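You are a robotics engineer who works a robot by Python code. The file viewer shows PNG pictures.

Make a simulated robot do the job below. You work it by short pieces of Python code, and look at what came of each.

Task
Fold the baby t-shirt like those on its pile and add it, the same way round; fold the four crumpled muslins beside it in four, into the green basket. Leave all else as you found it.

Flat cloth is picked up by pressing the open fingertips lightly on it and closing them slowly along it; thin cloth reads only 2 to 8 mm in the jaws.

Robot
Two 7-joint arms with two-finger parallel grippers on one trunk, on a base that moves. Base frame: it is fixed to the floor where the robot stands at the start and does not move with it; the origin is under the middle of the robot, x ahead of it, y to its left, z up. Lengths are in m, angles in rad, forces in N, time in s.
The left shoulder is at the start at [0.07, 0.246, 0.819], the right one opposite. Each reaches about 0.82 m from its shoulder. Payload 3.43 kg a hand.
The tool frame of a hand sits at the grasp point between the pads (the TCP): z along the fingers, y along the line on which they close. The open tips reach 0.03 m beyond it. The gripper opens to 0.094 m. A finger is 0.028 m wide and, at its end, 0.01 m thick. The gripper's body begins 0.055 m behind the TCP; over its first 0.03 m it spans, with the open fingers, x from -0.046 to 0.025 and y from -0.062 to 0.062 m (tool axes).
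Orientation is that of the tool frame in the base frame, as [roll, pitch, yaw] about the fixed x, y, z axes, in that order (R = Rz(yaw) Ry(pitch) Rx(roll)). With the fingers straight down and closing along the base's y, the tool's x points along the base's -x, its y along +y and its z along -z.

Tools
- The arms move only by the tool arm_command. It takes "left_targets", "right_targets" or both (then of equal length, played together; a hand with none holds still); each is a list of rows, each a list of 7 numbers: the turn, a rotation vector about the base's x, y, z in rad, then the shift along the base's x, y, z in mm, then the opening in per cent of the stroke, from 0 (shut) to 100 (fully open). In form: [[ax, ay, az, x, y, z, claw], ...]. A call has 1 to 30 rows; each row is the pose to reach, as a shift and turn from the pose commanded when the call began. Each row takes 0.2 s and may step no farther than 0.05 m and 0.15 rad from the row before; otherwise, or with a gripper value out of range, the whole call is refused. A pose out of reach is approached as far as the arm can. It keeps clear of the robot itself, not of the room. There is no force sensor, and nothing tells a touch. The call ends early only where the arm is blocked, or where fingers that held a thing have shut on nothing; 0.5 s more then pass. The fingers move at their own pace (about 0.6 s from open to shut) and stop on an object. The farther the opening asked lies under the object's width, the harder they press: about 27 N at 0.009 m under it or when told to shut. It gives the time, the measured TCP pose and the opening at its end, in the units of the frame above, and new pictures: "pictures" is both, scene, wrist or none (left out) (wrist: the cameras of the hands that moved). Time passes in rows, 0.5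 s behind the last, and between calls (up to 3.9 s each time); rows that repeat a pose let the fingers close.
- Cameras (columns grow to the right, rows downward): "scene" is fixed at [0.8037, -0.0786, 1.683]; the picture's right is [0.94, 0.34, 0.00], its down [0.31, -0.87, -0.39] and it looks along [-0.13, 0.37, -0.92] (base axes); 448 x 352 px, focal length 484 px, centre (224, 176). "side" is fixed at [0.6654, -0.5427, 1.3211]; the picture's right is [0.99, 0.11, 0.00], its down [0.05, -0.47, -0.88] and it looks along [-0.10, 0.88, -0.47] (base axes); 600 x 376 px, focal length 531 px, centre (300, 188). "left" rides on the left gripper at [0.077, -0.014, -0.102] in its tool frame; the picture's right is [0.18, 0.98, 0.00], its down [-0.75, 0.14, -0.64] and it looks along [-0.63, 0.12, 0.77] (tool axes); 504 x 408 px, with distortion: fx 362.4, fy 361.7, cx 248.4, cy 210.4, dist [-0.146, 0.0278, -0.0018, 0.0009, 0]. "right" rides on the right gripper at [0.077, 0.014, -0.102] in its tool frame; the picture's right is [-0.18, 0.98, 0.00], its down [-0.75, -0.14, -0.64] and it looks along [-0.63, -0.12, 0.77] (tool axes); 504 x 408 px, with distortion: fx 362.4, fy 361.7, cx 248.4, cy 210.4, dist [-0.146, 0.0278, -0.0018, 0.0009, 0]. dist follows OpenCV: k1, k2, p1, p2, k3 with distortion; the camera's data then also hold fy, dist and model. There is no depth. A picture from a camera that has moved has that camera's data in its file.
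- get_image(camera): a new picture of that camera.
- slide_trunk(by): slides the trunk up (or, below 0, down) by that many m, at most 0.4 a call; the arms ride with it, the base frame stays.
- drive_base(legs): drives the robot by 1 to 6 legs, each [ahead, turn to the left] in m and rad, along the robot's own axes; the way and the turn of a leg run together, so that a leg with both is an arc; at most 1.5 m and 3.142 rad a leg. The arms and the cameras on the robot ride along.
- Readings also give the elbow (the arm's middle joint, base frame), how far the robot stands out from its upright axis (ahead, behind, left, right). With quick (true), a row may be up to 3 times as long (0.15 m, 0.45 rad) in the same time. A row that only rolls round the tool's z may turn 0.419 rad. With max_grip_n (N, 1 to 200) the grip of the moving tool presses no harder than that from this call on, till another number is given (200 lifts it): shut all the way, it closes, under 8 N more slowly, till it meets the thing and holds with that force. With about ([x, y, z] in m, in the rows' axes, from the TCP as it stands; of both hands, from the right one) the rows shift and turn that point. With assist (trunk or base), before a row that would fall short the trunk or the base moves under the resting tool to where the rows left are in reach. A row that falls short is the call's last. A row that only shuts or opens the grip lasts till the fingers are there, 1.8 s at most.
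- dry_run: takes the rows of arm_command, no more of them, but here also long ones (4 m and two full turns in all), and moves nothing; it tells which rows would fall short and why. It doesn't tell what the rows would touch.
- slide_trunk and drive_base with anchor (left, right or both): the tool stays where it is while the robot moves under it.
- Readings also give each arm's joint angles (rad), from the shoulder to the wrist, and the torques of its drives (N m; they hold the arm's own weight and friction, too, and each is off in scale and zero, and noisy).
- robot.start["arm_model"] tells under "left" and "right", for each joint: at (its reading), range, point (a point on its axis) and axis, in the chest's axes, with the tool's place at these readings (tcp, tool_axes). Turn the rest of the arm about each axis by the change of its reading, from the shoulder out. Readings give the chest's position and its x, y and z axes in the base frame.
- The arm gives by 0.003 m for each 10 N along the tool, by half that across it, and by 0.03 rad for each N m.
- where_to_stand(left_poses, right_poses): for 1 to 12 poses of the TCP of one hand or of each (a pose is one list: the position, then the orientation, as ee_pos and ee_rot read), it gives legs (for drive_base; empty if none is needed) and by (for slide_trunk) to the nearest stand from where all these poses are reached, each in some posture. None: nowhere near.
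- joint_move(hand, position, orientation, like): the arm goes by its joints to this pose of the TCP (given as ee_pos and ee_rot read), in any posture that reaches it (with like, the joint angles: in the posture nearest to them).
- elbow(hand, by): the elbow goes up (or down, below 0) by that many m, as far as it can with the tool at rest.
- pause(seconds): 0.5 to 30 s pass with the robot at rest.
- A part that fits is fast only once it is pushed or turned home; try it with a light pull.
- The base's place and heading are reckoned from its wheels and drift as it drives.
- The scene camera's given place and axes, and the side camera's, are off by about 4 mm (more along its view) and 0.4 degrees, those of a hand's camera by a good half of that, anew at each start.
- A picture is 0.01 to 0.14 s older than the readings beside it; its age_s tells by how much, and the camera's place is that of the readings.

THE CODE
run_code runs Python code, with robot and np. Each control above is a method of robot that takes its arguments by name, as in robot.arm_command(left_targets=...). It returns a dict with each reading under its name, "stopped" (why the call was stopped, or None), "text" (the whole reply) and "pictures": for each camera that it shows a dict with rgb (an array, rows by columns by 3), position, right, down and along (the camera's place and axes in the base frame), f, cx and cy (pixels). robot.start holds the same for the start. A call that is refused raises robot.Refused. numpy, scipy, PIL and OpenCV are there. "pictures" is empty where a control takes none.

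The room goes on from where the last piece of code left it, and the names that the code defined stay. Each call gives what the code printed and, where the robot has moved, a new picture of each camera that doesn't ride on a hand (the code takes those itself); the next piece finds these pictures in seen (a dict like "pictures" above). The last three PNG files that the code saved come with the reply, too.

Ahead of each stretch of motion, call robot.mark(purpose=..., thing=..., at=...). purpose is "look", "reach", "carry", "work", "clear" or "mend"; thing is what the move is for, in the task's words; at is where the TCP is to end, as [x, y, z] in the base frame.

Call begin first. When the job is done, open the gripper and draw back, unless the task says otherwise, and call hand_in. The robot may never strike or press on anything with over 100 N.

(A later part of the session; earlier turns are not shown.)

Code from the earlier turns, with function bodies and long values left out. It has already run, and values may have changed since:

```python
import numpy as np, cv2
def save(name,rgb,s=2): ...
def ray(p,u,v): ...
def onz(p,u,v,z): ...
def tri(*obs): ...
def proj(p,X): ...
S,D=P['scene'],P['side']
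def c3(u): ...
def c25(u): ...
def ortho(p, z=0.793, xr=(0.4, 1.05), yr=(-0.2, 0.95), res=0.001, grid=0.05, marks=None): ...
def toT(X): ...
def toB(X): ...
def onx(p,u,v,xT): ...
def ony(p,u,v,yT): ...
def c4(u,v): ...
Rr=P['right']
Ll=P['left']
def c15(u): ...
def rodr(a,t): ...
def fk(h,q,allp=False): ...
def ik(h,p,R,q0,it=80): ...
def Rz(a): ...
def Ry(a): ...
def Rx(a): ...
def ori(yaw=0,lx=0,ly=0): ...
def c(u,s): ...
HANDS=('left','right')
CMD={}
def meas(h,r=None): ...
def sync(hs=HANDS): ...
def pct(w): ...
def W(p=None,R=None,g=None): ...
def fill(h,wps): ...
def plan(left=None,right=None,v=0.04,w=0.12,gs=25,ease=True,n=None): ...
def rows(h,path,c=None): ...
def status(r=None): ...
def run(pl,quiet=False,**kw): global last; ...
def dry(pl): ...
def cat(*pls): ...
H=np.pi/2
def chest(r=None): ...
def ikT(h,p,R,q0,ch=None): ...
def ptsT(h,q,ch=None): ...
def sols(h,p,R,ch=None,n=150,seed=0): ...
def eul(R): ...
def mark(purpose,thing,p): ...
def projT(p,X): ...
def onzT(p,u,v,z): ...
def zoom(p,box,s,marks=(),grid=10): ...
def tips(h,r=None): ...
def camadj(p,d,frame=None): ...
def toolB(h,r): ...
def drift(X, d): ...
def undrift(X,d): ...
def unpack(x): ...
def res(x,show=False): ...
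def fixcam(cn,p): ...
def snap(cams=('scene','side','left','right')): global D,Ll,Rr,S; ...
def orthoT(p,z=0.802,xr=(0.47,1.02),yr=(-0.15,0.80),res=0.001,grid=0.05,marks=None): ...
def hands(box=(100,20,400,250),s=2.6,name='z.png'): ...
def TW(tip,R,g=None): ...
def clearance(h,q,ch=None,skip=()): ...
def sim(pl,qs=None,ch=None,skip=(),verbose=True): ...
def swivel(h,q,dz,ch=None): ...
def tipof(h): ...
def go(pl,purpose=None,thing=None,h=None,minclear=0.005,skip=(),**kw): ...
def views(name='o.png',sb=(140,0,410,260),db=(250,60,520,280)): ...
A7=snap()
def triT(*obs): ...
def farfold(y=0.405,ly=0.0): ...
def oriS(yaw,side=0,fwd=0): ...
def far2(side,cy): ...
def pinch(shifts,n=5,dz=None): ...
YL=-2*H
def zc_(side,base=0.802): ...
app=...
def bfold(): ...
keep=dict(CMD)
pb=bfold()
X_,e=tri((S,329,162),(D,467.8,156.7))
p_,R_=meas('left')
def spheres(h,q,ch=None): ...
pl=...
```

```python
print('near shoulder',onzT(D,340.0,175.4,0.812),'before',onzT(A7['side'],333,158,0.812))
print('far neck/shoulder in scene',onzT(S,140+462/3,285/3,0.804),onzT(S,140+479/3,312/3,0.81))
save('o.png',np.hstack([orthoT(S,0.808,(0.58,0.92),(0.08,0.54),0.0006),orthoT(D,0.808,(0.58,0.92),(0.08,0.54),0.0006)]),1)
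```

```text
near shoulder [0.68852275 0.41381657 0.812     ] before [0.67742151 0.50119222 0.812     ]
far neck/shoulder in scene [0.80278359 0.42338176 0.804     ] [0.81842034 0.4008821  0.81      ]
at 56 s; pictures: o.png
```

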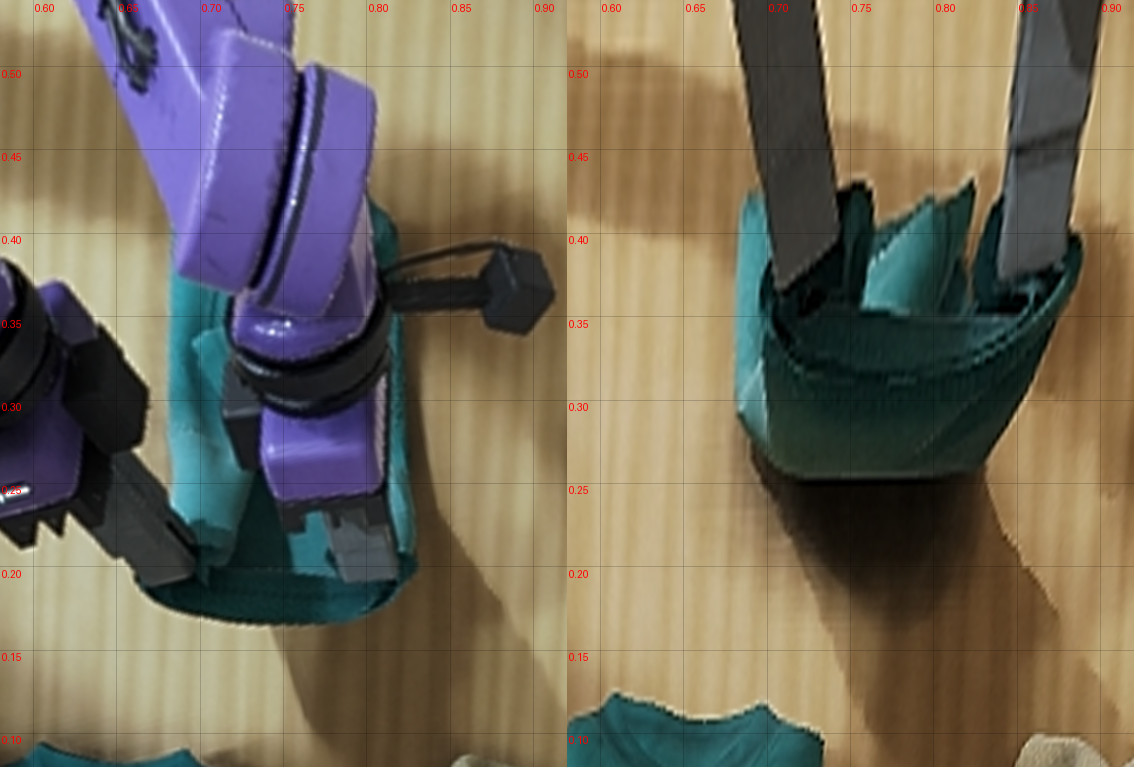

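```python
ys=[0.235,0.32,0.376];zs=[0.935,0.90,0.838];f=[0.38,0.52,0.66];s=[0.16,0.12,0.08]
pl=plan(left=[TW((0.804,y,z),ori(YL,s_,-f_)) for y,z,f_,s_ in zip(ys,zs,f,s)],
        right=[TW((0.702,y,z+0.002),ori(0,s_+0.28,-f_)) for y,z,f_,s_ in zip(ys,zs,f,s)],v=0.025,w=0.11)
go(pl,'work','baby t-shirt')
snap();hands((0,0,504,300),1.55);views()
save('o2.png',np.hstack([orthoT(S,0.815,(0.58,0.92),(0.14,0.54),0.0006),orthoT(D,0.815,(0.58,0.92),(0.14,0.54),0.0006)]),1)
```

```text
left end q [ 1.59  0.81  1.63  1.69 -0.81 -1.28 -1.98] max ik err 0.0 elbow [0.55 0.75 0.99] clear (-0.019, 'shelf', 'fore', 8)
right end q [ 2.08 -0.35  1.19  1.31 -0.49 -2.34  2.34] max ik err 0.0 elbow [0.57 0.19 1.1 ] clear (0.055, 'table', 'body', 11)
between arms (0.018, 'fore', 'wrist', 11)
Traceback (most recent call last):
  File "code43", line 5, in <module>
    go(pl,'work','baby t-shirt')
    ~~^^^^^^^^^^^^^^^^^^^^^^^^^^
  File "code26", line 7, in go
    raise RuntimeError('NOT RUN: %s clear %s'%(d['text'],w_))
RuntimeError: NOT RUN: every row is in reach clear -0.019
at 58 s; pictures: scene, side
```

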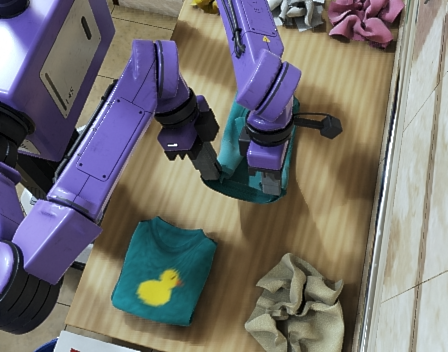

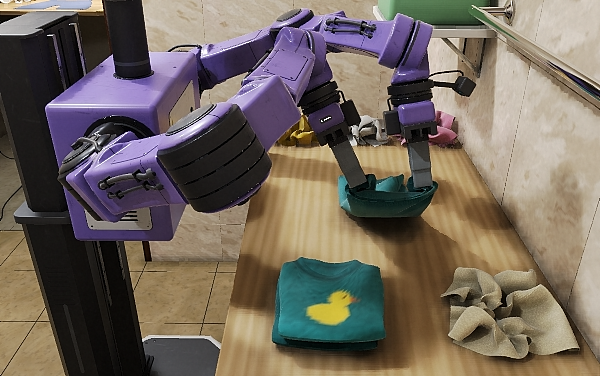

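```python
for f,s,ds in [([0.3,0.35,0.5],[0.25,0.3,0.28],0.28),([0.26,0.3,0.45],[0.22,0.28,0.26],0.3),([0.3,0.4,0.6],[0.28,0.35,0.3],0.3),([0.26,0.26,0.4],[0.2,0.25,0.25],0.3)]:
    ys=[0.235,0.32,0.376];zs=[0.925,0.888,0.838]
    pl=plan(left=[TW((0.804,y,z),ori(YL,s_,-f_)) for y,z,f_,s_ in zip(ys,zs,f,s)],
        right=[TW((0.702,y,z+0.002),ori(0,s_+ds,-f_)) for y,z,f_,s_ in zip(ys,zs,f,s)],v=0.025,w=0.11)
    print(f,s);sim(pl);dry(pl)
```

```text
[0.3, 0.35, 0.5] [0.25, 0.3, 0.28]
left end q [ 1.74  0.82  1.5   1.85 -1.11 -1.19 -1.79] max ik err 0.0 elbow [0.55 0.75 1.01] clear (0.009, 'shelf', 'wrist', 10)
right end q [ 2.06 -0.21  1.28  1.58 -0.79 -2.21  2.45] max ik err 0.0 elbow [0.58 0.16 1.1 ] clear (0.059, 'table', 'body', 11)
between arms (0.022, 'box', 'box', 0)
12 rows: every row is in reach
[0.26, 0.3, 0.45] [0.22, 0.28, 0.26]
left end q [ 1.76  0.78  1.49  1.83 -1.08 -1.25 -1.76] max ik err 0.0 elbow [0.55 0.74 1.02] clear (0.01, 'shelf', 'wrist', 10)
right end q [ 2.05 -0.17  1.3   1.62 -0.84 -2.17  2.45] max ik err 0.0 elbow [0.59 0.15 1.1 ] clear (0.064, 'table', 'body', 11)
between arms (0.023, 'box', 'box', 0)
12 rows: every row is in reach
[0.3, 0.4, 0.6] [0.28, 0.35, 0.3]
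left end q [ 1.68  0.88  1.52  1.88 -1.12 -1.07 -1.87] max ik err 0.0 elbow [0.54 0.76 1.  ] clear (0.013, 'shelf', 'wrist', 9)
right end q [ 2.1  -0.3   1.22  1.52 -0.73 -2.27  2.48] max ik err 0.0 elbow [0.57 0.18 1.11] clear (0.048, 'table', 'body', 11)
between arms (0.023, 'box', 'box', 0)
12 rows: every row is in reach
[0.26, 0.26, 0.4] [0.2, 0.25, 0.25]
left end q [ 1.78  0.75  1.47  1.81 -1.07 -1.31 -1.72] max ik err 0.0 elbow [0.56 0.74 1.03] clear (0.01, 'shelf', 'wrist', 11)
right end q [ 2.03 -0.13  1.33  1.65 -0.88 -2.14  2.43] max ik err 0.0 elbow [0.59 0.13 1.1 ] clear (0.068, 'table', 'body', 11)
between arms (0.023, 'box', 'box', 0)
12 rows: every row is in reach
at 58 s; pictures: scene, side
```

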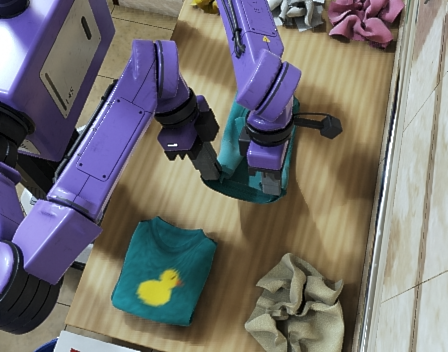

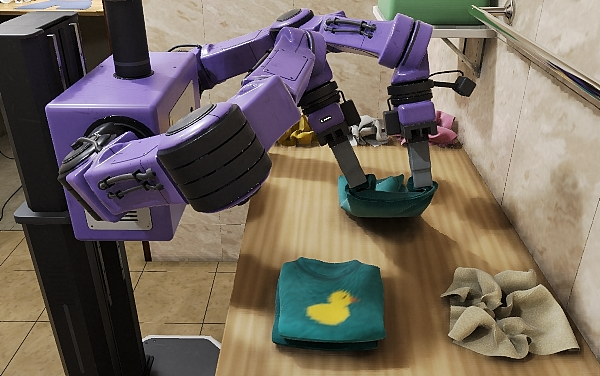

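```python
f,s,ds=[0.28,0.36,0.55],[0.28,0.35,0.33],0.25
pl=plan(left=[TW((0.805,y,z),ori(YL,s_,-f_)) for y,z,f_,s_ in zip(ys,zs,f,s)],
        right=[TW((0.702,y,z+0.002),ori(0,s_+ds,-f_)) for y,z,f_,s_ in zip(ys,zs,f,s)],v=0.025,w=0.11)
go(pl,'work','baby t-shirt')
snap();hands((0,0,504,300),1.55);views()
save('o2.png',np.hstack([orthoT(S,0.815,(0.58,0.92),(0.14,0.54),0.0006),orthoT(D,0.815,(0.58,0.92),(0.14,0.54),0.0006)]),1)
```

```text
left end q [ 1.72  0.86  1.5   1.9  -1.18 -1.09 -1.81] max ik err 0.0 elbow [0.54 0.76 1.01] clear (0.016, 'shelf', 'wrist', 10)
right end q [ 2.08 -0.25  1.25  1.55 -0.76 -2.23  2.46] max ik err 0.0 elbow [0.58 0.17 1.11] clear (0.054, 'table', 'body', 11)
between arms (0.022, 'box', 'box', 11)
left T [0.7957 0.3916 0.8624] err mm [-0.1  0.2  0.4] rot err 0.002 w 0.0032 q [ 1.71  0.86  1.51  1.9  -1.18 -1.1  -1.81] elb [0.54 0.76 1.01]
right T [0.6858 0.3911 0.8616] err mm [-0.6  0.3  0.7] rot err 0.006 w 0.0038 q [ 2.08 -0.25  1.26  1.56 -0.76 -2.23  2.46] elb [0.58 0.17 1.11]
chest [0.262 0.314 0.98 ] t 60.6 stopped None
at 61 s; pictures: scene, side, z.png, o.png, o2.png
```

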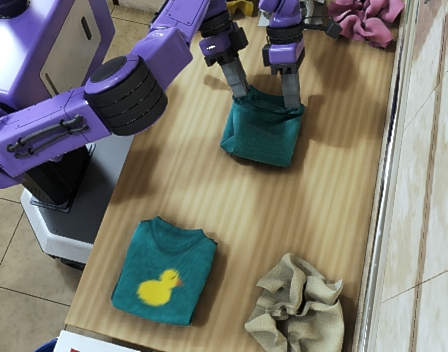

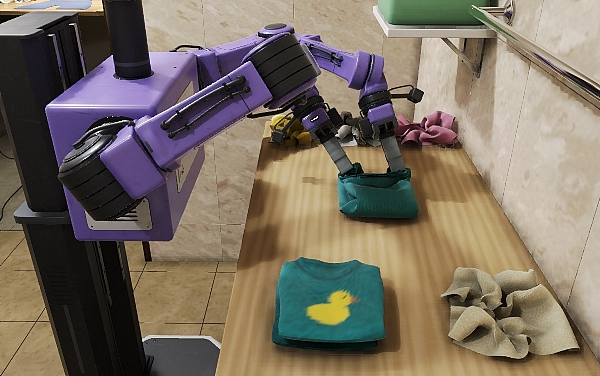

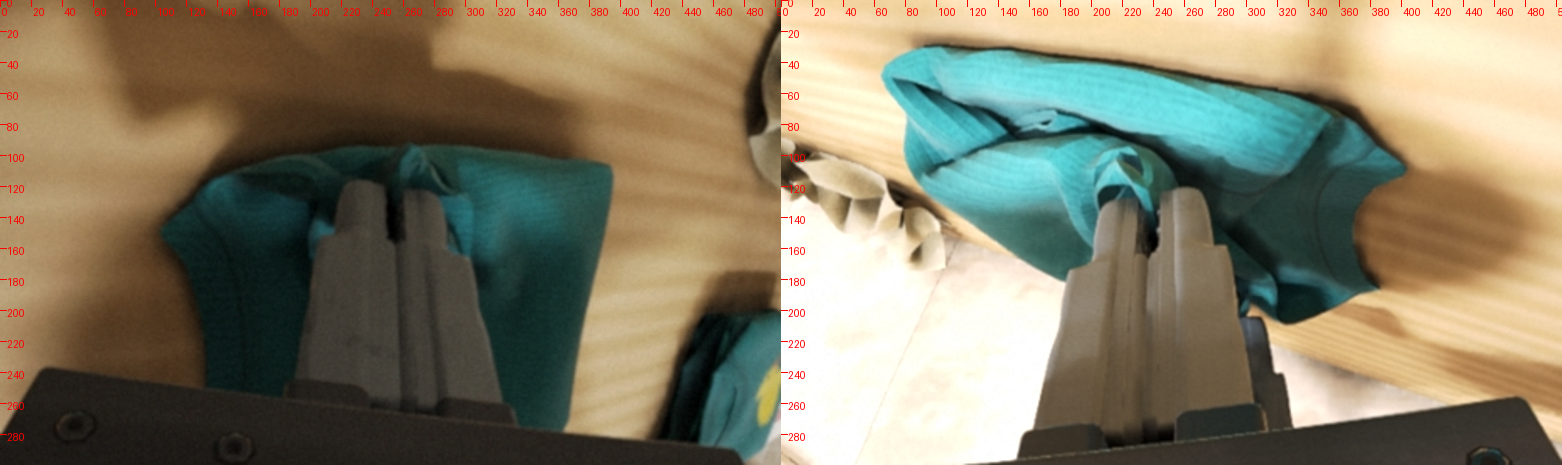

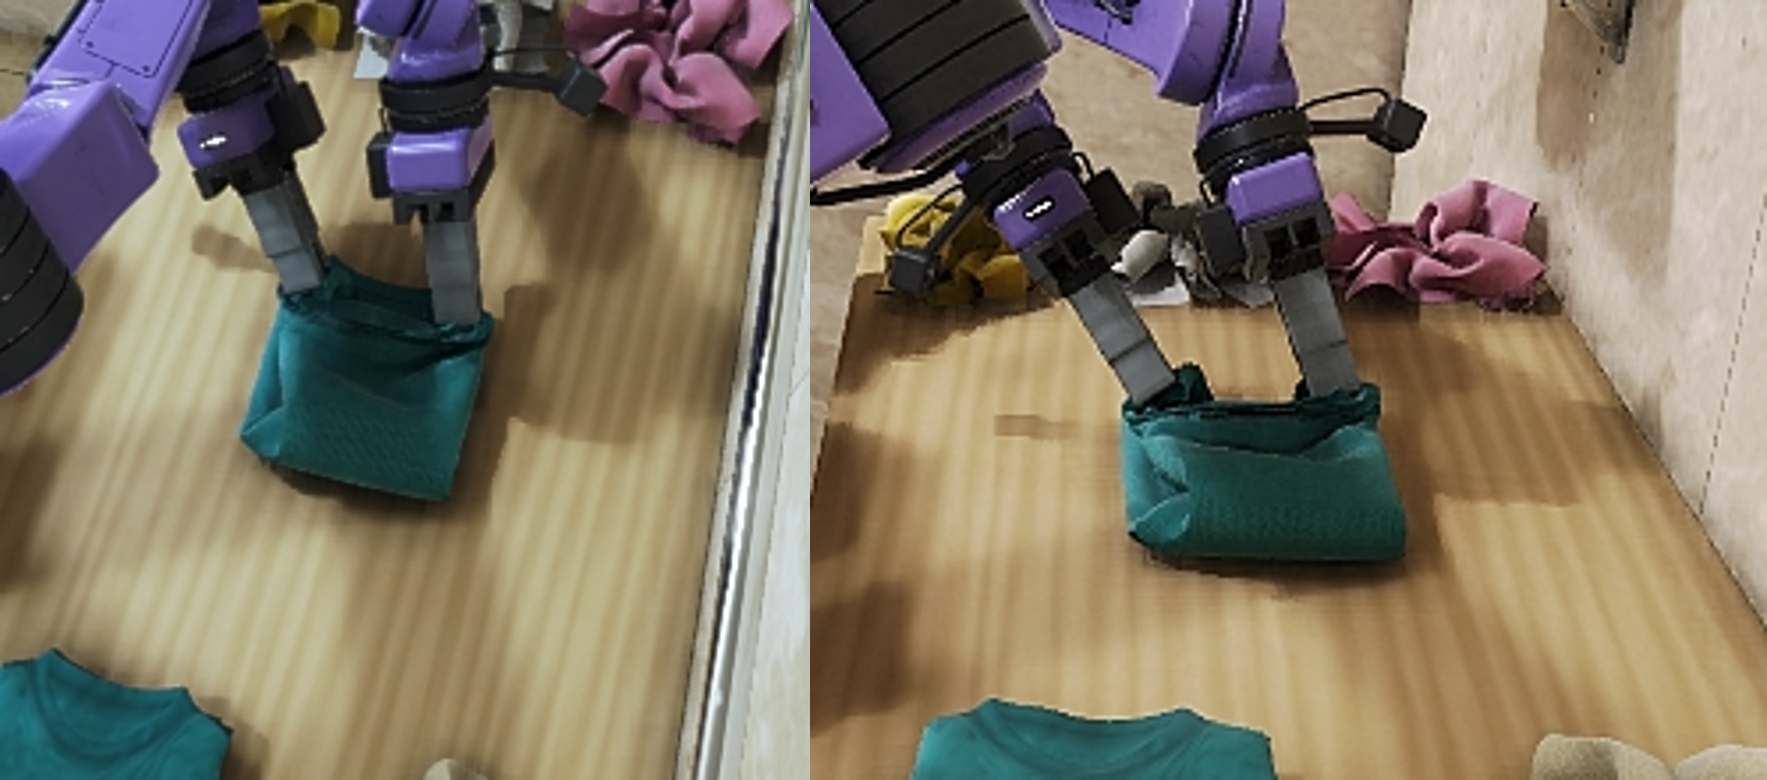

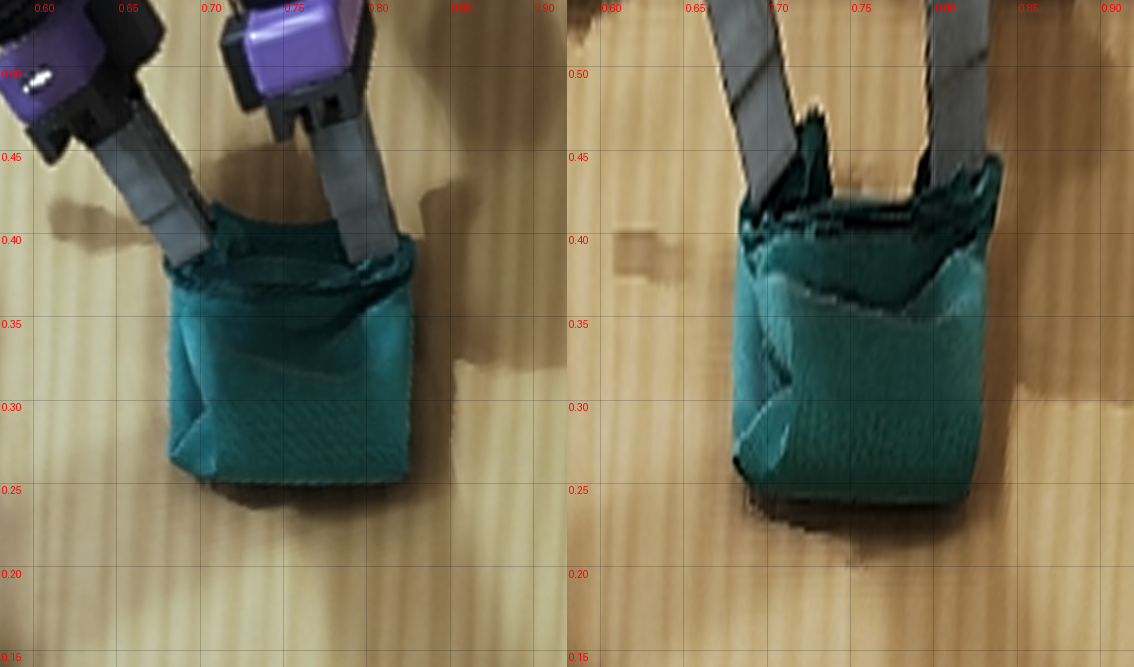

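```python
pl=plan(left=[TW((0.805,0.388,0.830),ori(YL,0.33,-0.6)),TW((0.805,0.390,0.828),ori(YL,0.33,-0.6),16),TW((0.803,0.418,0.833),ori(YL,0.34,-0.45),18),TW((0.80,0.42,0.862),ori(YL,0.34,-0.22),46)],
        right=[TW((0.702,0.388,0.832),ori(0,0.57,-0.6)),TW((0.702,0.390,0.830),ori(0,0.57,-0.6),16),TW((0.702,0.418,0.835),ori(0,0.55,-0.45),18),TW((0.70,0.42,0.864),ori(0,0.55,-0.22),46)],v=0.015,w=0.1,gs=12)
go(pl,'clear','baby t-shirt')
snap();hands((0,0,504,300),1.55);views(sb=(190,40,330,190),db=(310,120,450,240))
save('o2.png',np.hstack([orthoT(S,0.815,(0.62,0.88),(0.20,0.48),0.0004,0.02),orthoT(D,0.815,(0.62,0.88),(0.20,0.48),0.0004,0.02)]),1)
```

```text
left end q [ 1.9   0.8   1.43  1.89 -1.1  -1.47 -1.61] max ik err 0.0002 elbow [0.54 0.75 1.05] clear (0.005, 'shelf', 'wrist', 6)
right end q [ 1.99 -0.12  1.45  1.61 -0.97 -2.07  2.39] max ik err 0.0002 elbow [0.59 0.13 1.09] clear (0.04, 'table', 'body', 2)
between arms (0.015, 'fore', 'wrist', 4)
left T [0.79   0.4277 0.8897] err mm [-0.   1.3  0.1] rot err 0.004 w 0.0426 q [ 1.92  0.8   1.41  1.89 -1.1  -1.46 -1.61] elb [0.54 0.75 1.05]
right T [0.6845 0.428  0.8892] err mm [0.1 1.7 0.3] rot err 0.006 w 0.0435 q [ 2.   -0.13  1.45  1.61 -0.97 -2.07  2.39] elb [0.59 0.13 1.09]
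chest [0.262 0.315 0.98 ] t 63.3 stopped None
at 63 s; pictures: scene, side, z.png, o.png, o2.png
```

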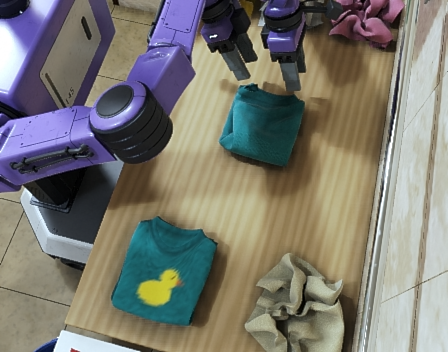

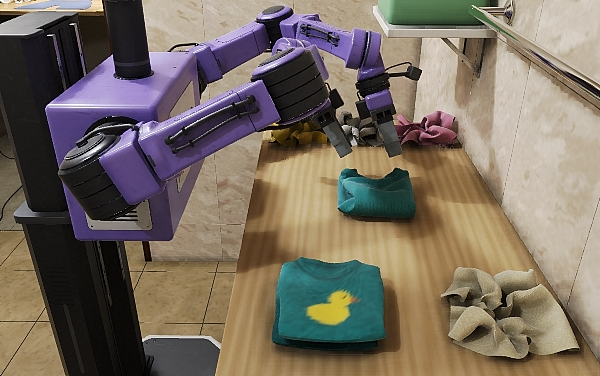

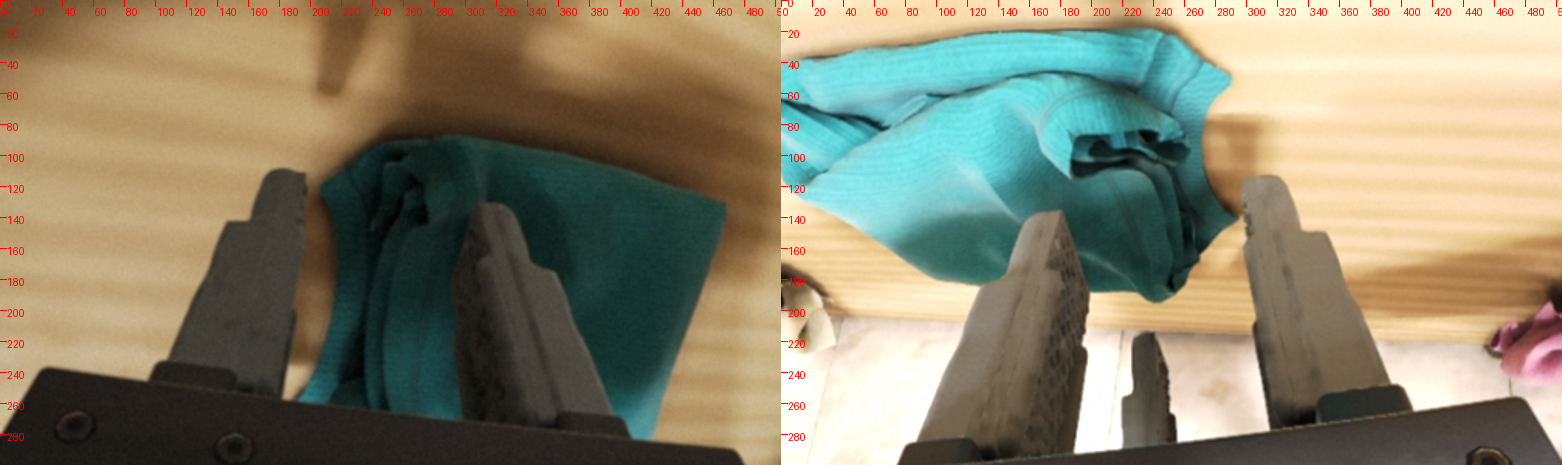

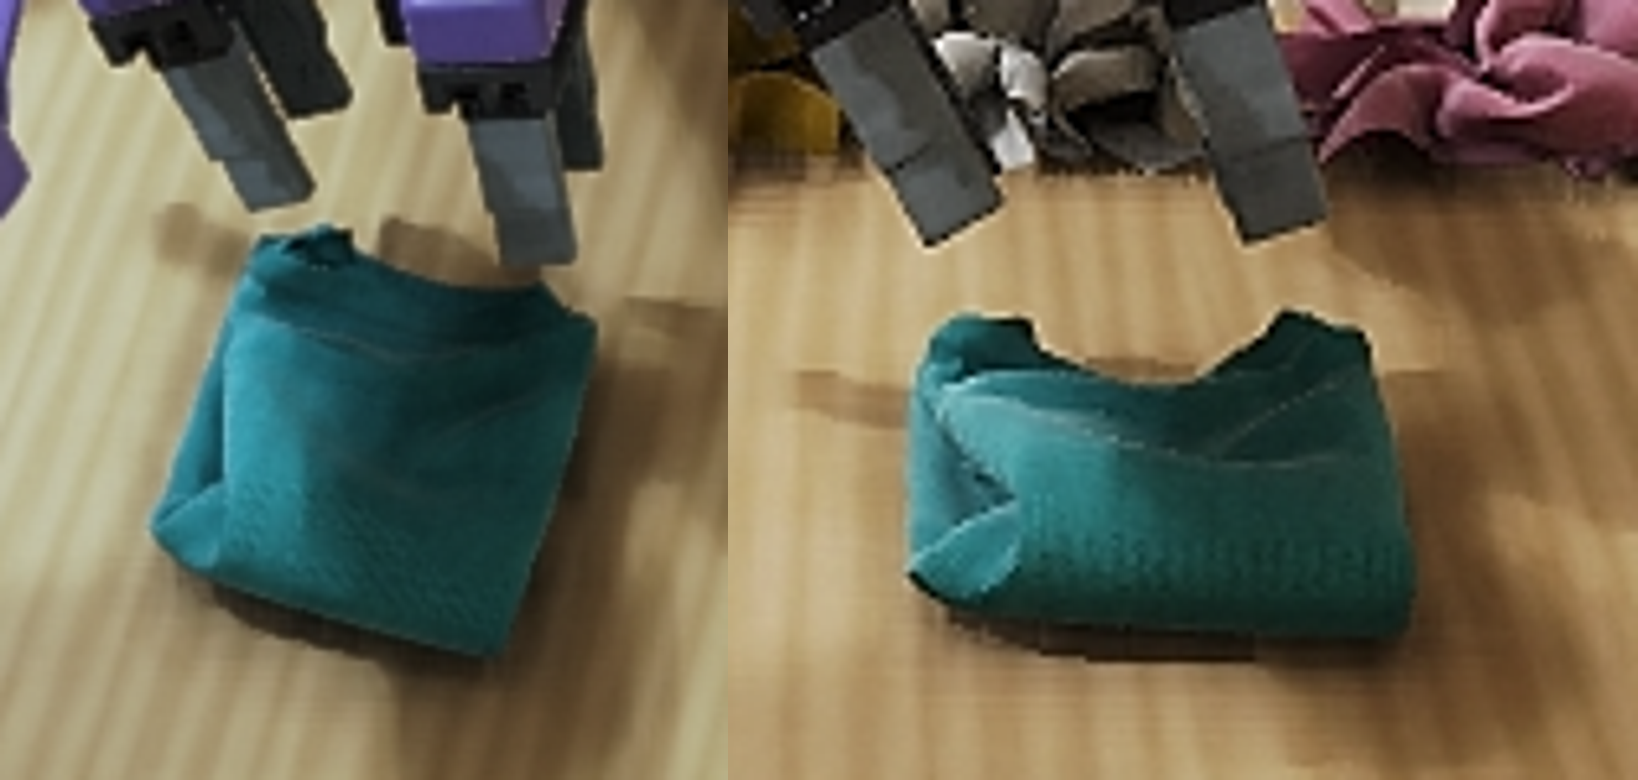

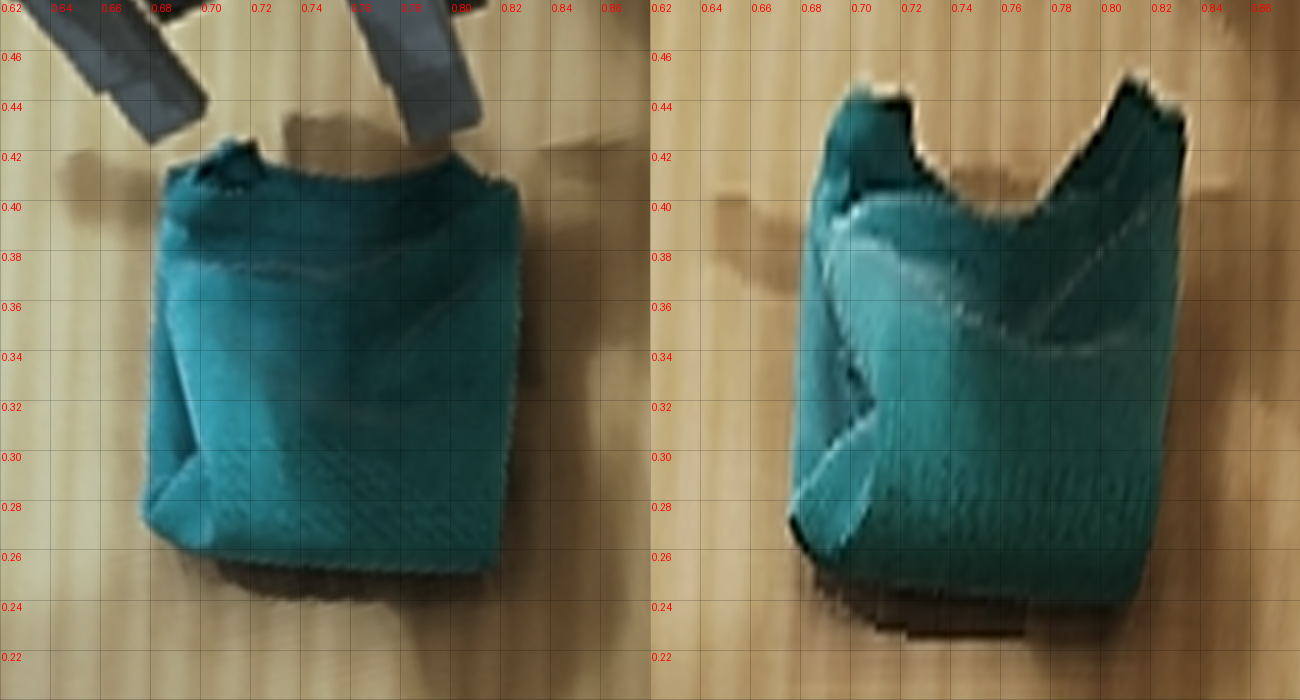

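```python
save('z.png',np.hstack([zoom(Ll,(170,60,350,290),3.6,grid=20),zoom(Rr,(140,0,330,230),3.6,grid=20)]),1)
save('o2.png',np.hstack([orthoT(Ll,0.803,(0.66,0.86),(0.30,0.48),0.0003,0.02),orthoT(Rr,0.803,(0.66,0.86),(0.30,0.48),0.0003,0.02)]),1)
print('neck far',triT((Ll,206,120),(Rr,294.5,141.5)),'neck near',onzT(Rr,290,49,0.804))
```

```text
neck far (array([0.8024, 0.4283, 0.8037]), [0.0013, 0.0013]) neck near [0.7087026  0.43419176 0.804     ]
at 63 s; pictures: z.png, o2.png
```

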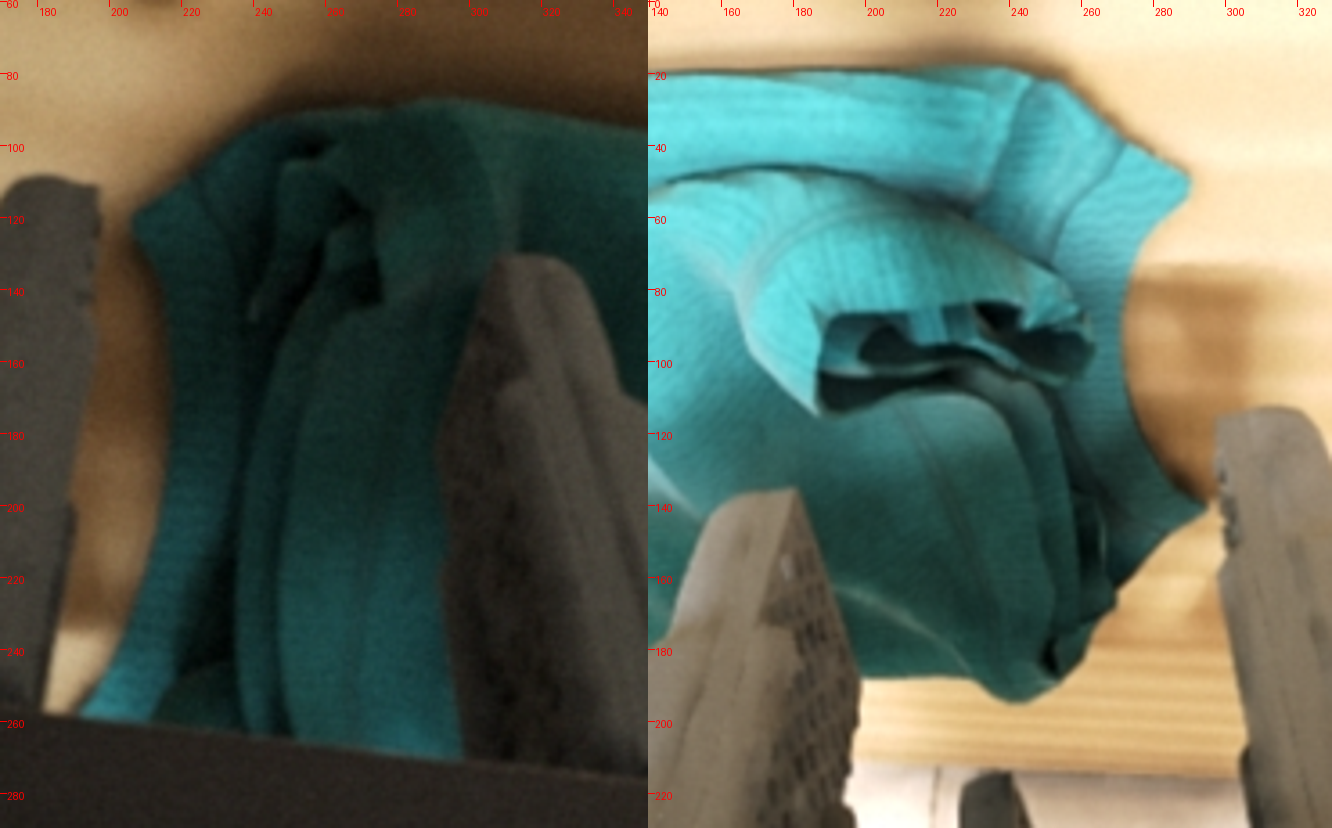

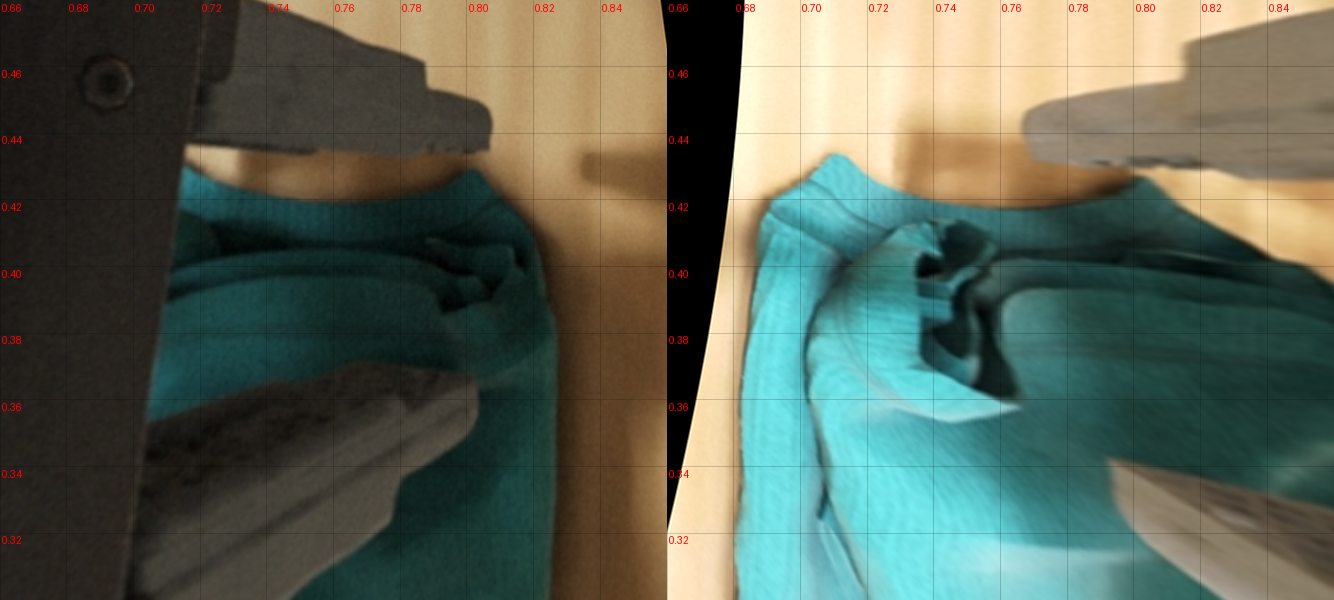

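```python
c0,Rc=chest()
def pair(mid,ang,fw,sl=0.0,sr=0.3,half=0.046,g=None):
    """both tips about mid; ang=0: left hand at +x. sl/sr: outward lean of left/right; fw: lean along the pair's own +y (fingers)"""
    Z=Rz(ang);u=Z@np.array([1.,0,0]);mid=np.array(mid,float)
    return TW(mid+half*u,Z@ori(YL,-sl,fw),g),TW(mid-half*u,Z@ori(0,sr,fw),g)
def planp(ws,**kw): return plan(left=[w[0] for w in ws],right=[w[1] for w in ws],**kw)
def setcmd(pl):
    for h in pl: CMD[h]=pl[h][-1]
keep=dict(CMD)
g1=planp([pair((0.76,0.385,0.845),0,-0.22,0,0.3,g=46),pair((0.761,0.405,0.811),0,-0.22,0,0.3,g=46)],v=0.02);setcmd(g1)
l1=planp([pair((0.745,0.375,0.86),0.05,-0.15,0,0.3),pair((0.71,0.33,0.94),0.25,0,0.05,0.25),pair((0.68,0.31,1.0),0.9,0,0.15,0.15),pair((0.67,0.30,1.02),H+0.5,0,0.15,0.15)],v=0.03);setcmd(l1)
CMD.update(keep)
w_,Q=sim(cat(g1,l1));print([clearance('left',q)[0] for q in Q['left']]);dry(cat(g1,l1))
for turn in (-0.45,-0.6):
  for dz in (0,0.08):
    Zt=Rz(turn);o=np.array([c0[0],c0[1],0]);ch=(c0+[0,0,dz],Zt@Rc)
    for h in HANDS: CMD[h]=(Zt@(l1[h][-1][0]-o)+o+[0,0,dz],Zt@l1[h][-1][1],0)
    l2=planp([pair((0.654,-0.03,1.02),2.6,0.1,0.15,0.15),pair((0.654,-0.07,0.99),2*H,0.15,0.2,0.1),pair((0.654,-0.02,0.93),2*H,0.4,0.2,0.1),pair((0.654,0.05,0.865),2*H,0.7,0.2,0.1),pair((0.654,0.10,0.865),2*H,0.4,0.2,0.1)],v=0.03)
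    print('--',turn,dz);w_,Q2=sim(l2,{h:Q[h][-1] for h in HANDS},ch);print('min q2',[round(min(q[1] for q in Q2[h]),2) for h in HANDS],'q7',[(round(min(q[6] for q in Q2[h]),2),round(max(q[6] for q in Q2[h]),2)) for h in HANDS])
CMD.update(keep)
```

```text
left end q [ 2.86  0.34  0.93  1.78  0.05 -1.57  0.34] max ik err 0.0 elbow [0.43 0.64 1.25] clear (-0.016, 'shelf', 'fore', 2)
right end q [ 1.76  0.42  2.09  1.58  0.02 -2.82  0.52] max ik err 0.0001 elbow [ 0.6  -0.02  1.05] clear (0.068, 'table', 'body', 5)
between arms (0.002, 'box', 'box', 24)
[0.0, -0.006, -0.016, -0.013, -0.005, 0.007, -0.006, -0.01, -0.007, 0.007, 0.024, 0.044, 0.061, 0.066, 0.069, 0.064, 0.056, 0.049, 0.048, 0.053, 0.064, 0.078, 0.093, 0.109, 0.123, 0.122, 0.123, 0.125, 0.129, 0.133]
30 rows: every row is in reach
-- -0.45 0
left end q [ 2.09  0.45  1.4   2.12 -1.15 -1.35  2.54] max ik err 0.0029 elbow [0.69 0.49 1.11] clear (0.002, 'shelf', 'elbow', 21)
right end q [ 1.78  0.05  1.57  1.35 -0.46 -2.65 -1.23] max ik err 0.0002 elbow [ 0.48 -0.05  1.04] clear (0.071, 'pile', 'body', 20)
between arms (-0.046, 'wrist', 'fore', 14)
min q2 [np.float64(-0.37), np.float64(0.03)] q7 [(np.float64(0.4), np.float64(2.62)), (np.float64(-1.55), np.float64(0.39))]
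-- -0.45 0.08
left end q [ 2.76 -0.13  0.74  2.16 -0.77 -0.27  2.  ] max ik err 0.0002 elbow [0.52 0.4  1.32] clear (0.068, 'pile', 'body', 20)
right end q [ 1.5   0.06  1.67  1.39 -0.69 -2.71 -1.16] max ik err 0.0001 elbow [ 0.49 -0.05  1.04] clear (0.071, 'pile', 'body', 20)
between arms (-0.036, 'wrist', 'fore', 14)
min q2 [np.float64(-0.37), np.float64(0.04)] q7 [(np.float64(0.4), np.float64(2.52)), (np.float64(-1.47), np.float64(0.4))]
-- -0.6 0
left end q [ 2.78  0.32  0.83  2.26 -0.85 -0.73  2.25] max ik err 0.0001 elbow [0.6  0.47 1.24] clear (0.068, 'pile', 'body', 21)
right end q [ 1.84 -0.18  1.52  1.14 -0.56 -2.49 -1.49] max ik err 0.0001 elbow [ 0.45 -0.01  1.05] clear (0.071, 'pile', 'body', 21)
between arms (-0.066, 'wrist', 'fore', 14)
min q2 [np.float64(-0.37), np.float64(-0.2)] q7 [(np.float64(0.4), np.float64(2.5)), (np.float64(-1.82), np.float64(0.4))]
-- -0.6 0.08
left end q [ 2.91 -0.16  0.61  2.3  -0.37 -0.15  1.65] max ik err 0.0 elbow [0.5  0.38 1.33] clear (0.068, 'pile', 'body', 21)
right end q [ 1.47 -0.18  1.71  1.18 -0.82 -2.7  -1.31] max ik err 0.0002 elbow [ 0.46 -0.02  1.04] clear (0.071, 'pile', 'body', 21)
between arms (-0.054, 'wrist', 'fore', 15)
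min q2 [np.float64(-0.37), np.float64(-0.18)] q7 [(np.float64(0.39), np.float64(1.85)), (np.float64(-1.61), np.float64(0.41))]
at 63 s; pictures: scene, side
```

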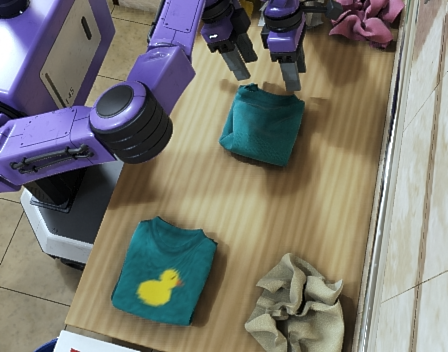

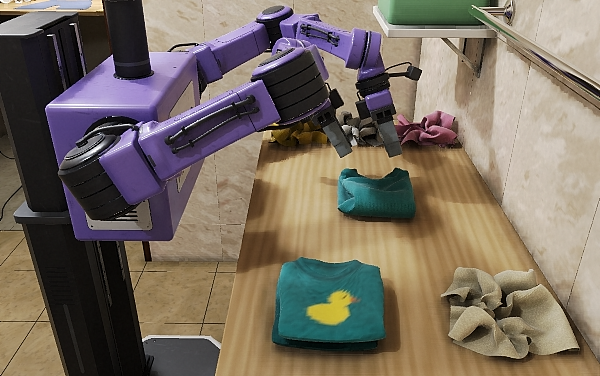

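```python
import itertools
def between(qa,qb,ch=None):
    A=spheres('left',qa,ch);B=spheres('right',qb,ch)
    d=np.linalg.norm(np.array([s[1] for s in A])[:,None]-np.array([s[1] for s in B])[None],axis=2)-np.array([s[2] for s in A])[:,None]-np.array([s[2] for s in B])[None]
    return d.min()
def trace(pl,qs,ch=None):
    Q={};E=0
    for h,x in pl.items():
        q=np.array(qs[h]);Q[h]=[]
        for p,R,g in x:
            q,e=ikT(h,p,R,q,ch);Q[h].append(q);E=max(E,e)
    return Q,E
def pair2(mid,ang,fl,fr,sl,sr,half=0.046,g=None):
    return pair(mid,ang,fl,sl,sr,half,g)[0],pair(mid,ang,fr,sl,sr,half,g)[1]
qs0={h:Q[h][-1] for h in HANDS};out=[]
for turn,dz,fl,fr,sl,sr in itertools.product((-0.15,-0.3,-0.42),(0,0.08),(0.7,1.0),(0.3,0.6),(0.15,0.35),(0.15,0.35)):
    Zt=Rz(turn);o=np.array([c0[0],c0[1],0]);ch=(c0+[0,0,dz],Zt@Rc)
    for h in HANDS: CMD[h]=(Zt@(l1[h][-1][0]-o)+o+[0,0,dz],Zt@l1[h][-1][1],0)
    l2=planp([pair2((0.654,0.03,1.02),2.6,fl*.7,fr*.7,sl,sr),pair2((0.654,-0.07,0.98),2*H,fl,fr,sl,sr),pair2((0.654,-0.02,0.92),2*H,0.5*(fl+0.8),fr,sl,sr),pair2((0.654,0.05,0.865),2*H,0.8,0.6,sl,sr)],v=0.045,w=0.14)
    Q2,E=trace(l2,qs0,ch)
    b=min(between(a,bb,ch) for a,bb in list(zip(Q2['left'],Q2['right']))[3:])
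    out.append((round(b,3),round(E,3),round(min(q[1] for q in Q2['left']),2),round(min(q[1] for q in Q2['right']),2),turn,dz,fl,fr,sl,sr))
CMD.update(keep)
for o_ in sorted([o_ for o_ in out if o_[1]<0.002 and o_[2]>-0.33],reverse=True)[:15]: print([float(a) for a in o_])
```

```text
[0.043, 0.0, -0.32, 0.12, -0.3, 0.0, 1.0, 0.3, 0.35, 0.35]
[0.037, 0.0, -0.31, 0.36, -0.15, 0.0, 1.0, 0.3, 0.15, 0.35]
[0.033, 0.0, -0.19, 0.12, -0.3, 0.0, 1.0, 0.3, 0.15, 0.35]
[0.033, 0.0, -0.21, 0.17, -0.3, 0.08, 1.0, 0.3, 0.15, 0.35]
[0.033, 0.0, -0.32, 0.27, -0.3, 0.0, 1.0, 0.3, 0.35, 0.15]
[0.031, 0.0, -0.12, -0.03, -0.42, 0.08, 1.0, 0.3, 0.15, 0.35]
[0.031, 0.0, -0.26, 0.1, -0.42, 0.0, 1.0, 0.3, 0.35, 0.15]
[0.028, 0.0, -0.21, 0.17, -0.3, 0.08, 1.0, 0.6, 0.15, 0.35]
[0.019, 0.0, -0.31, 0.21, -0.15, 0.0, 1.0, 0.6, 0.15, 0.35]
[0.019, 0.0, -0.32, 0.21, -0.3, 0.0, 1.0, 0.6, 0.35, 0.15]
[0.017, 0.0, -0.13, -0.05, -0.42, 0.08, 1.0, 0.6, 0.15, 0.35]
[0.014, 0.0, -0.11, 0.1, -0.42, 0.0, 1.0, 0.3, 0.15, 0.15]
[0.014, 0.0, -0.12, 0.11, -0.42, 0.08, 1.0, 0.3, 0.15, 0.15]
[0.014, 0.0, -0.19, 0.27, -0.3, 0.0, 1.0, 0.3, 0.15, 0.15]
[0.014, 0.0, -0.21, 0.3, -0.3, 0.08, 1.0, 0.3, 0.15, 0.15]
at 63 s; pictures: none, as the robot has not moved
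```

```python
RL,RR_=ori(YL,0.2,-0.22),ori(0,0.54,-0.22)
pl=plan(left=[TW((0.808,0.392,0.848),ori(YL,0.26,-0.2),68),TW((0.808,0.390,0.828),RL,66),TW((0.808,0.400,0.815),RL,46),TW((0.808,0.401,0.8095),RL,44)],
        right=[TW((0.714,0.394,0.856),ori(0,0.58,-0.2),68),TW((0.714,0.392,0.833),RR_,66),TW((0.714,0.402,0.819),RR_,46),TW((0.714,0.403,0.814),RR_,44)],v=[0.02,0.015,0.01,0.006],gs=10)
go(pl,'reach','baby t-shirt')
snap();hands((100,0,420,260),2.4);views(sb=(190,40,330,190),db=(310,120,450,240))
```

```text
left end q [ 1.82  0.68  1.39  1.74 -1.04 -1.45 -1.68] max ik err 0.0001 elbow [0.57 0.72 1.03] clear (0.008, 'shelf', 'wrist', 0)
right end q [ 1.89 -0.07  1.38  1.66 -1.11 -2.    2.38] max ik err 0.0001 elbow [0.61 0.12 1.07] clear (0.057, 'table', 'body', 7)
between arms (0.017, 'box', 'box', 0)
left T [0.8024 0.4081 0.8384] err mm [0.3 0.6 0.2] rot err 0.006 w 0.0422 q [ 1.82  0.68  1.39  1.74 -1.03 -1.45 -1.68] elb [0.57 0.72 1.03]
right T [0.6983 0.41   0.8396] err mm [-0.5  0.8  0.6] rot err 0.002 w 0.0394 q [ 1.9  -0.08  1.38  1.66 -1.11 -1.99  2.38] elb [0.61 0.12 1.07]
chest [0.262 0.314 0.98 ] t 66.1 stopped None
at 66 s; pictures: scene, side, z.png, o.png
```

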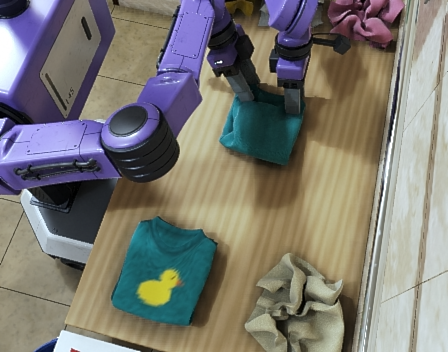

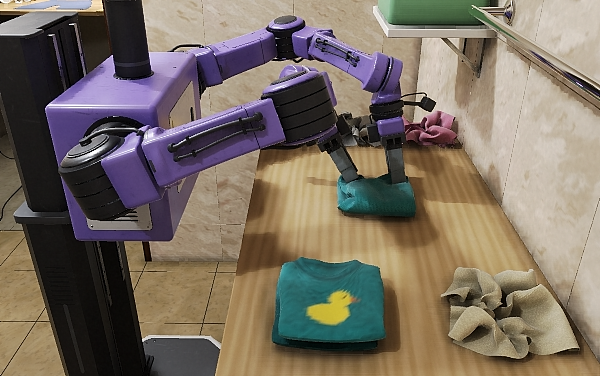

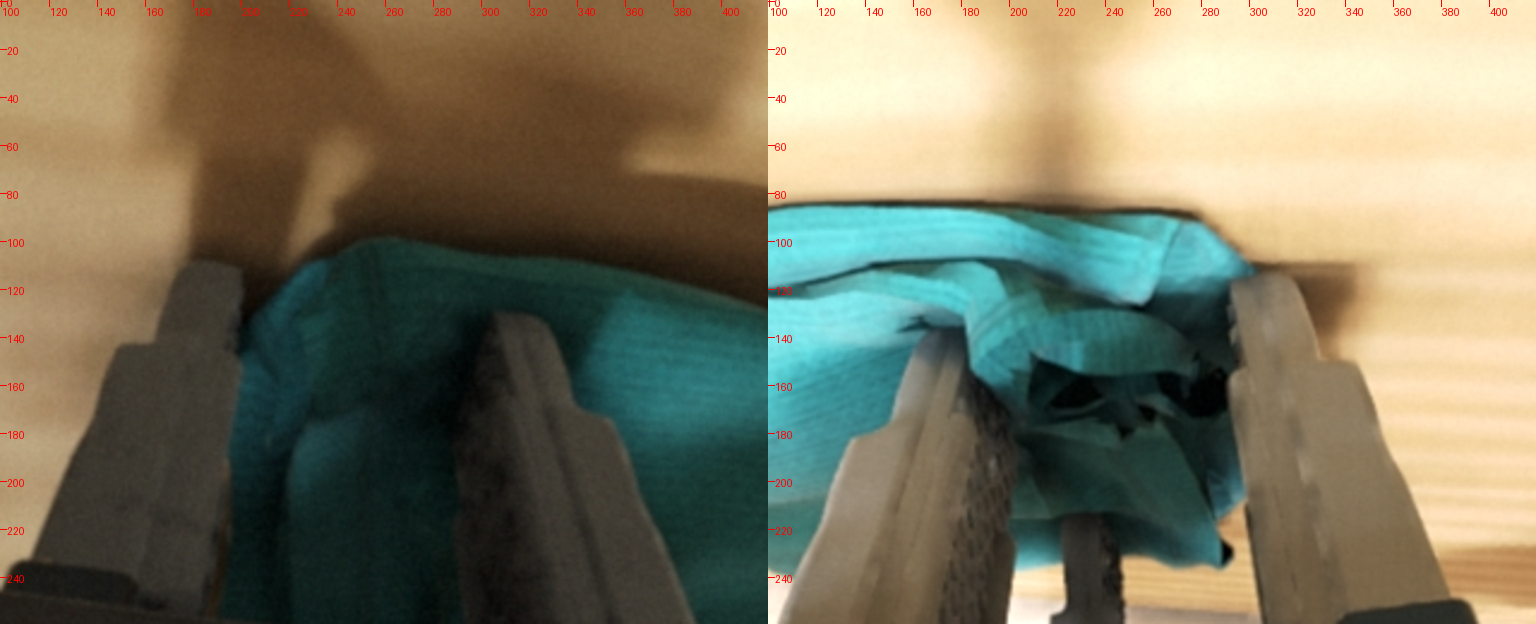

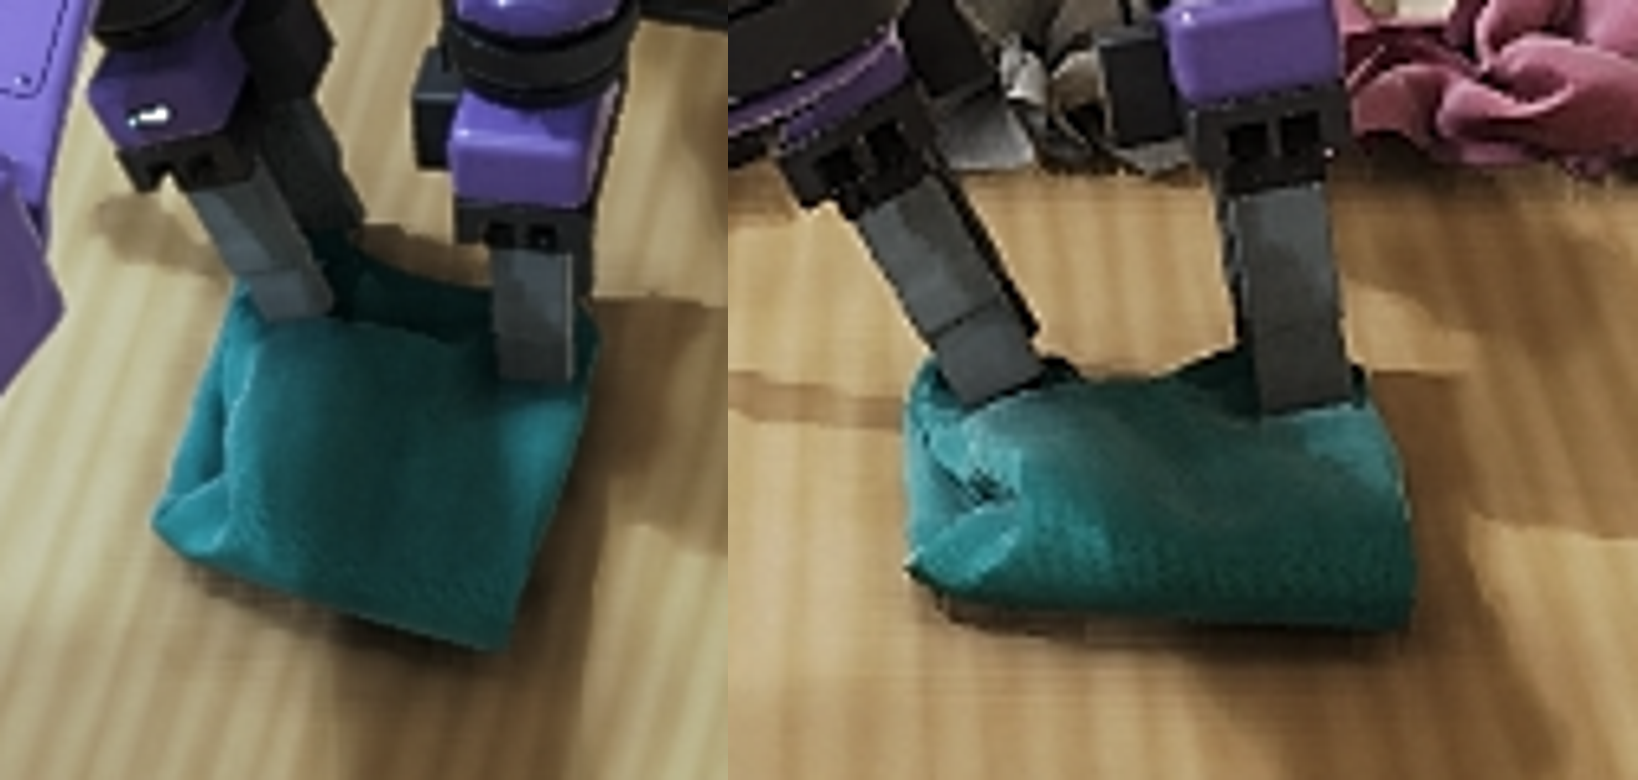

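```python
run(plan(left=[W(CMD['left'][0]+[0,0,-0.0035])],right=[W(CMD['right'][0]+[0,0,-0.003])],v=0.004,ease=False))
snap();hands((100,0,420,260),2.4)
```

```text
left T [0.8022 0.4076 0.8375] err mm [0.1 0.1 2.8] rot err 0.006 w 0.0416 q [ 1.81  0.68  1.39  1.74 -1.04 -1.45 -1.68] elb [0.57 0.72 1.03]
right T [0.6979 0.4102 0.8386] err mm [-0.8  0.9  2.6] rot err 0.003 w 0.0397 q [ 1.9  -0.08  1.38  1.66 -1.11 -1.99  2.38] elb [0.61 0.12 1.07]
chest [0.262 0.314 0.98 ] t 67.1 stopped None
at 67 s; pictures: scene, side, z.png
```

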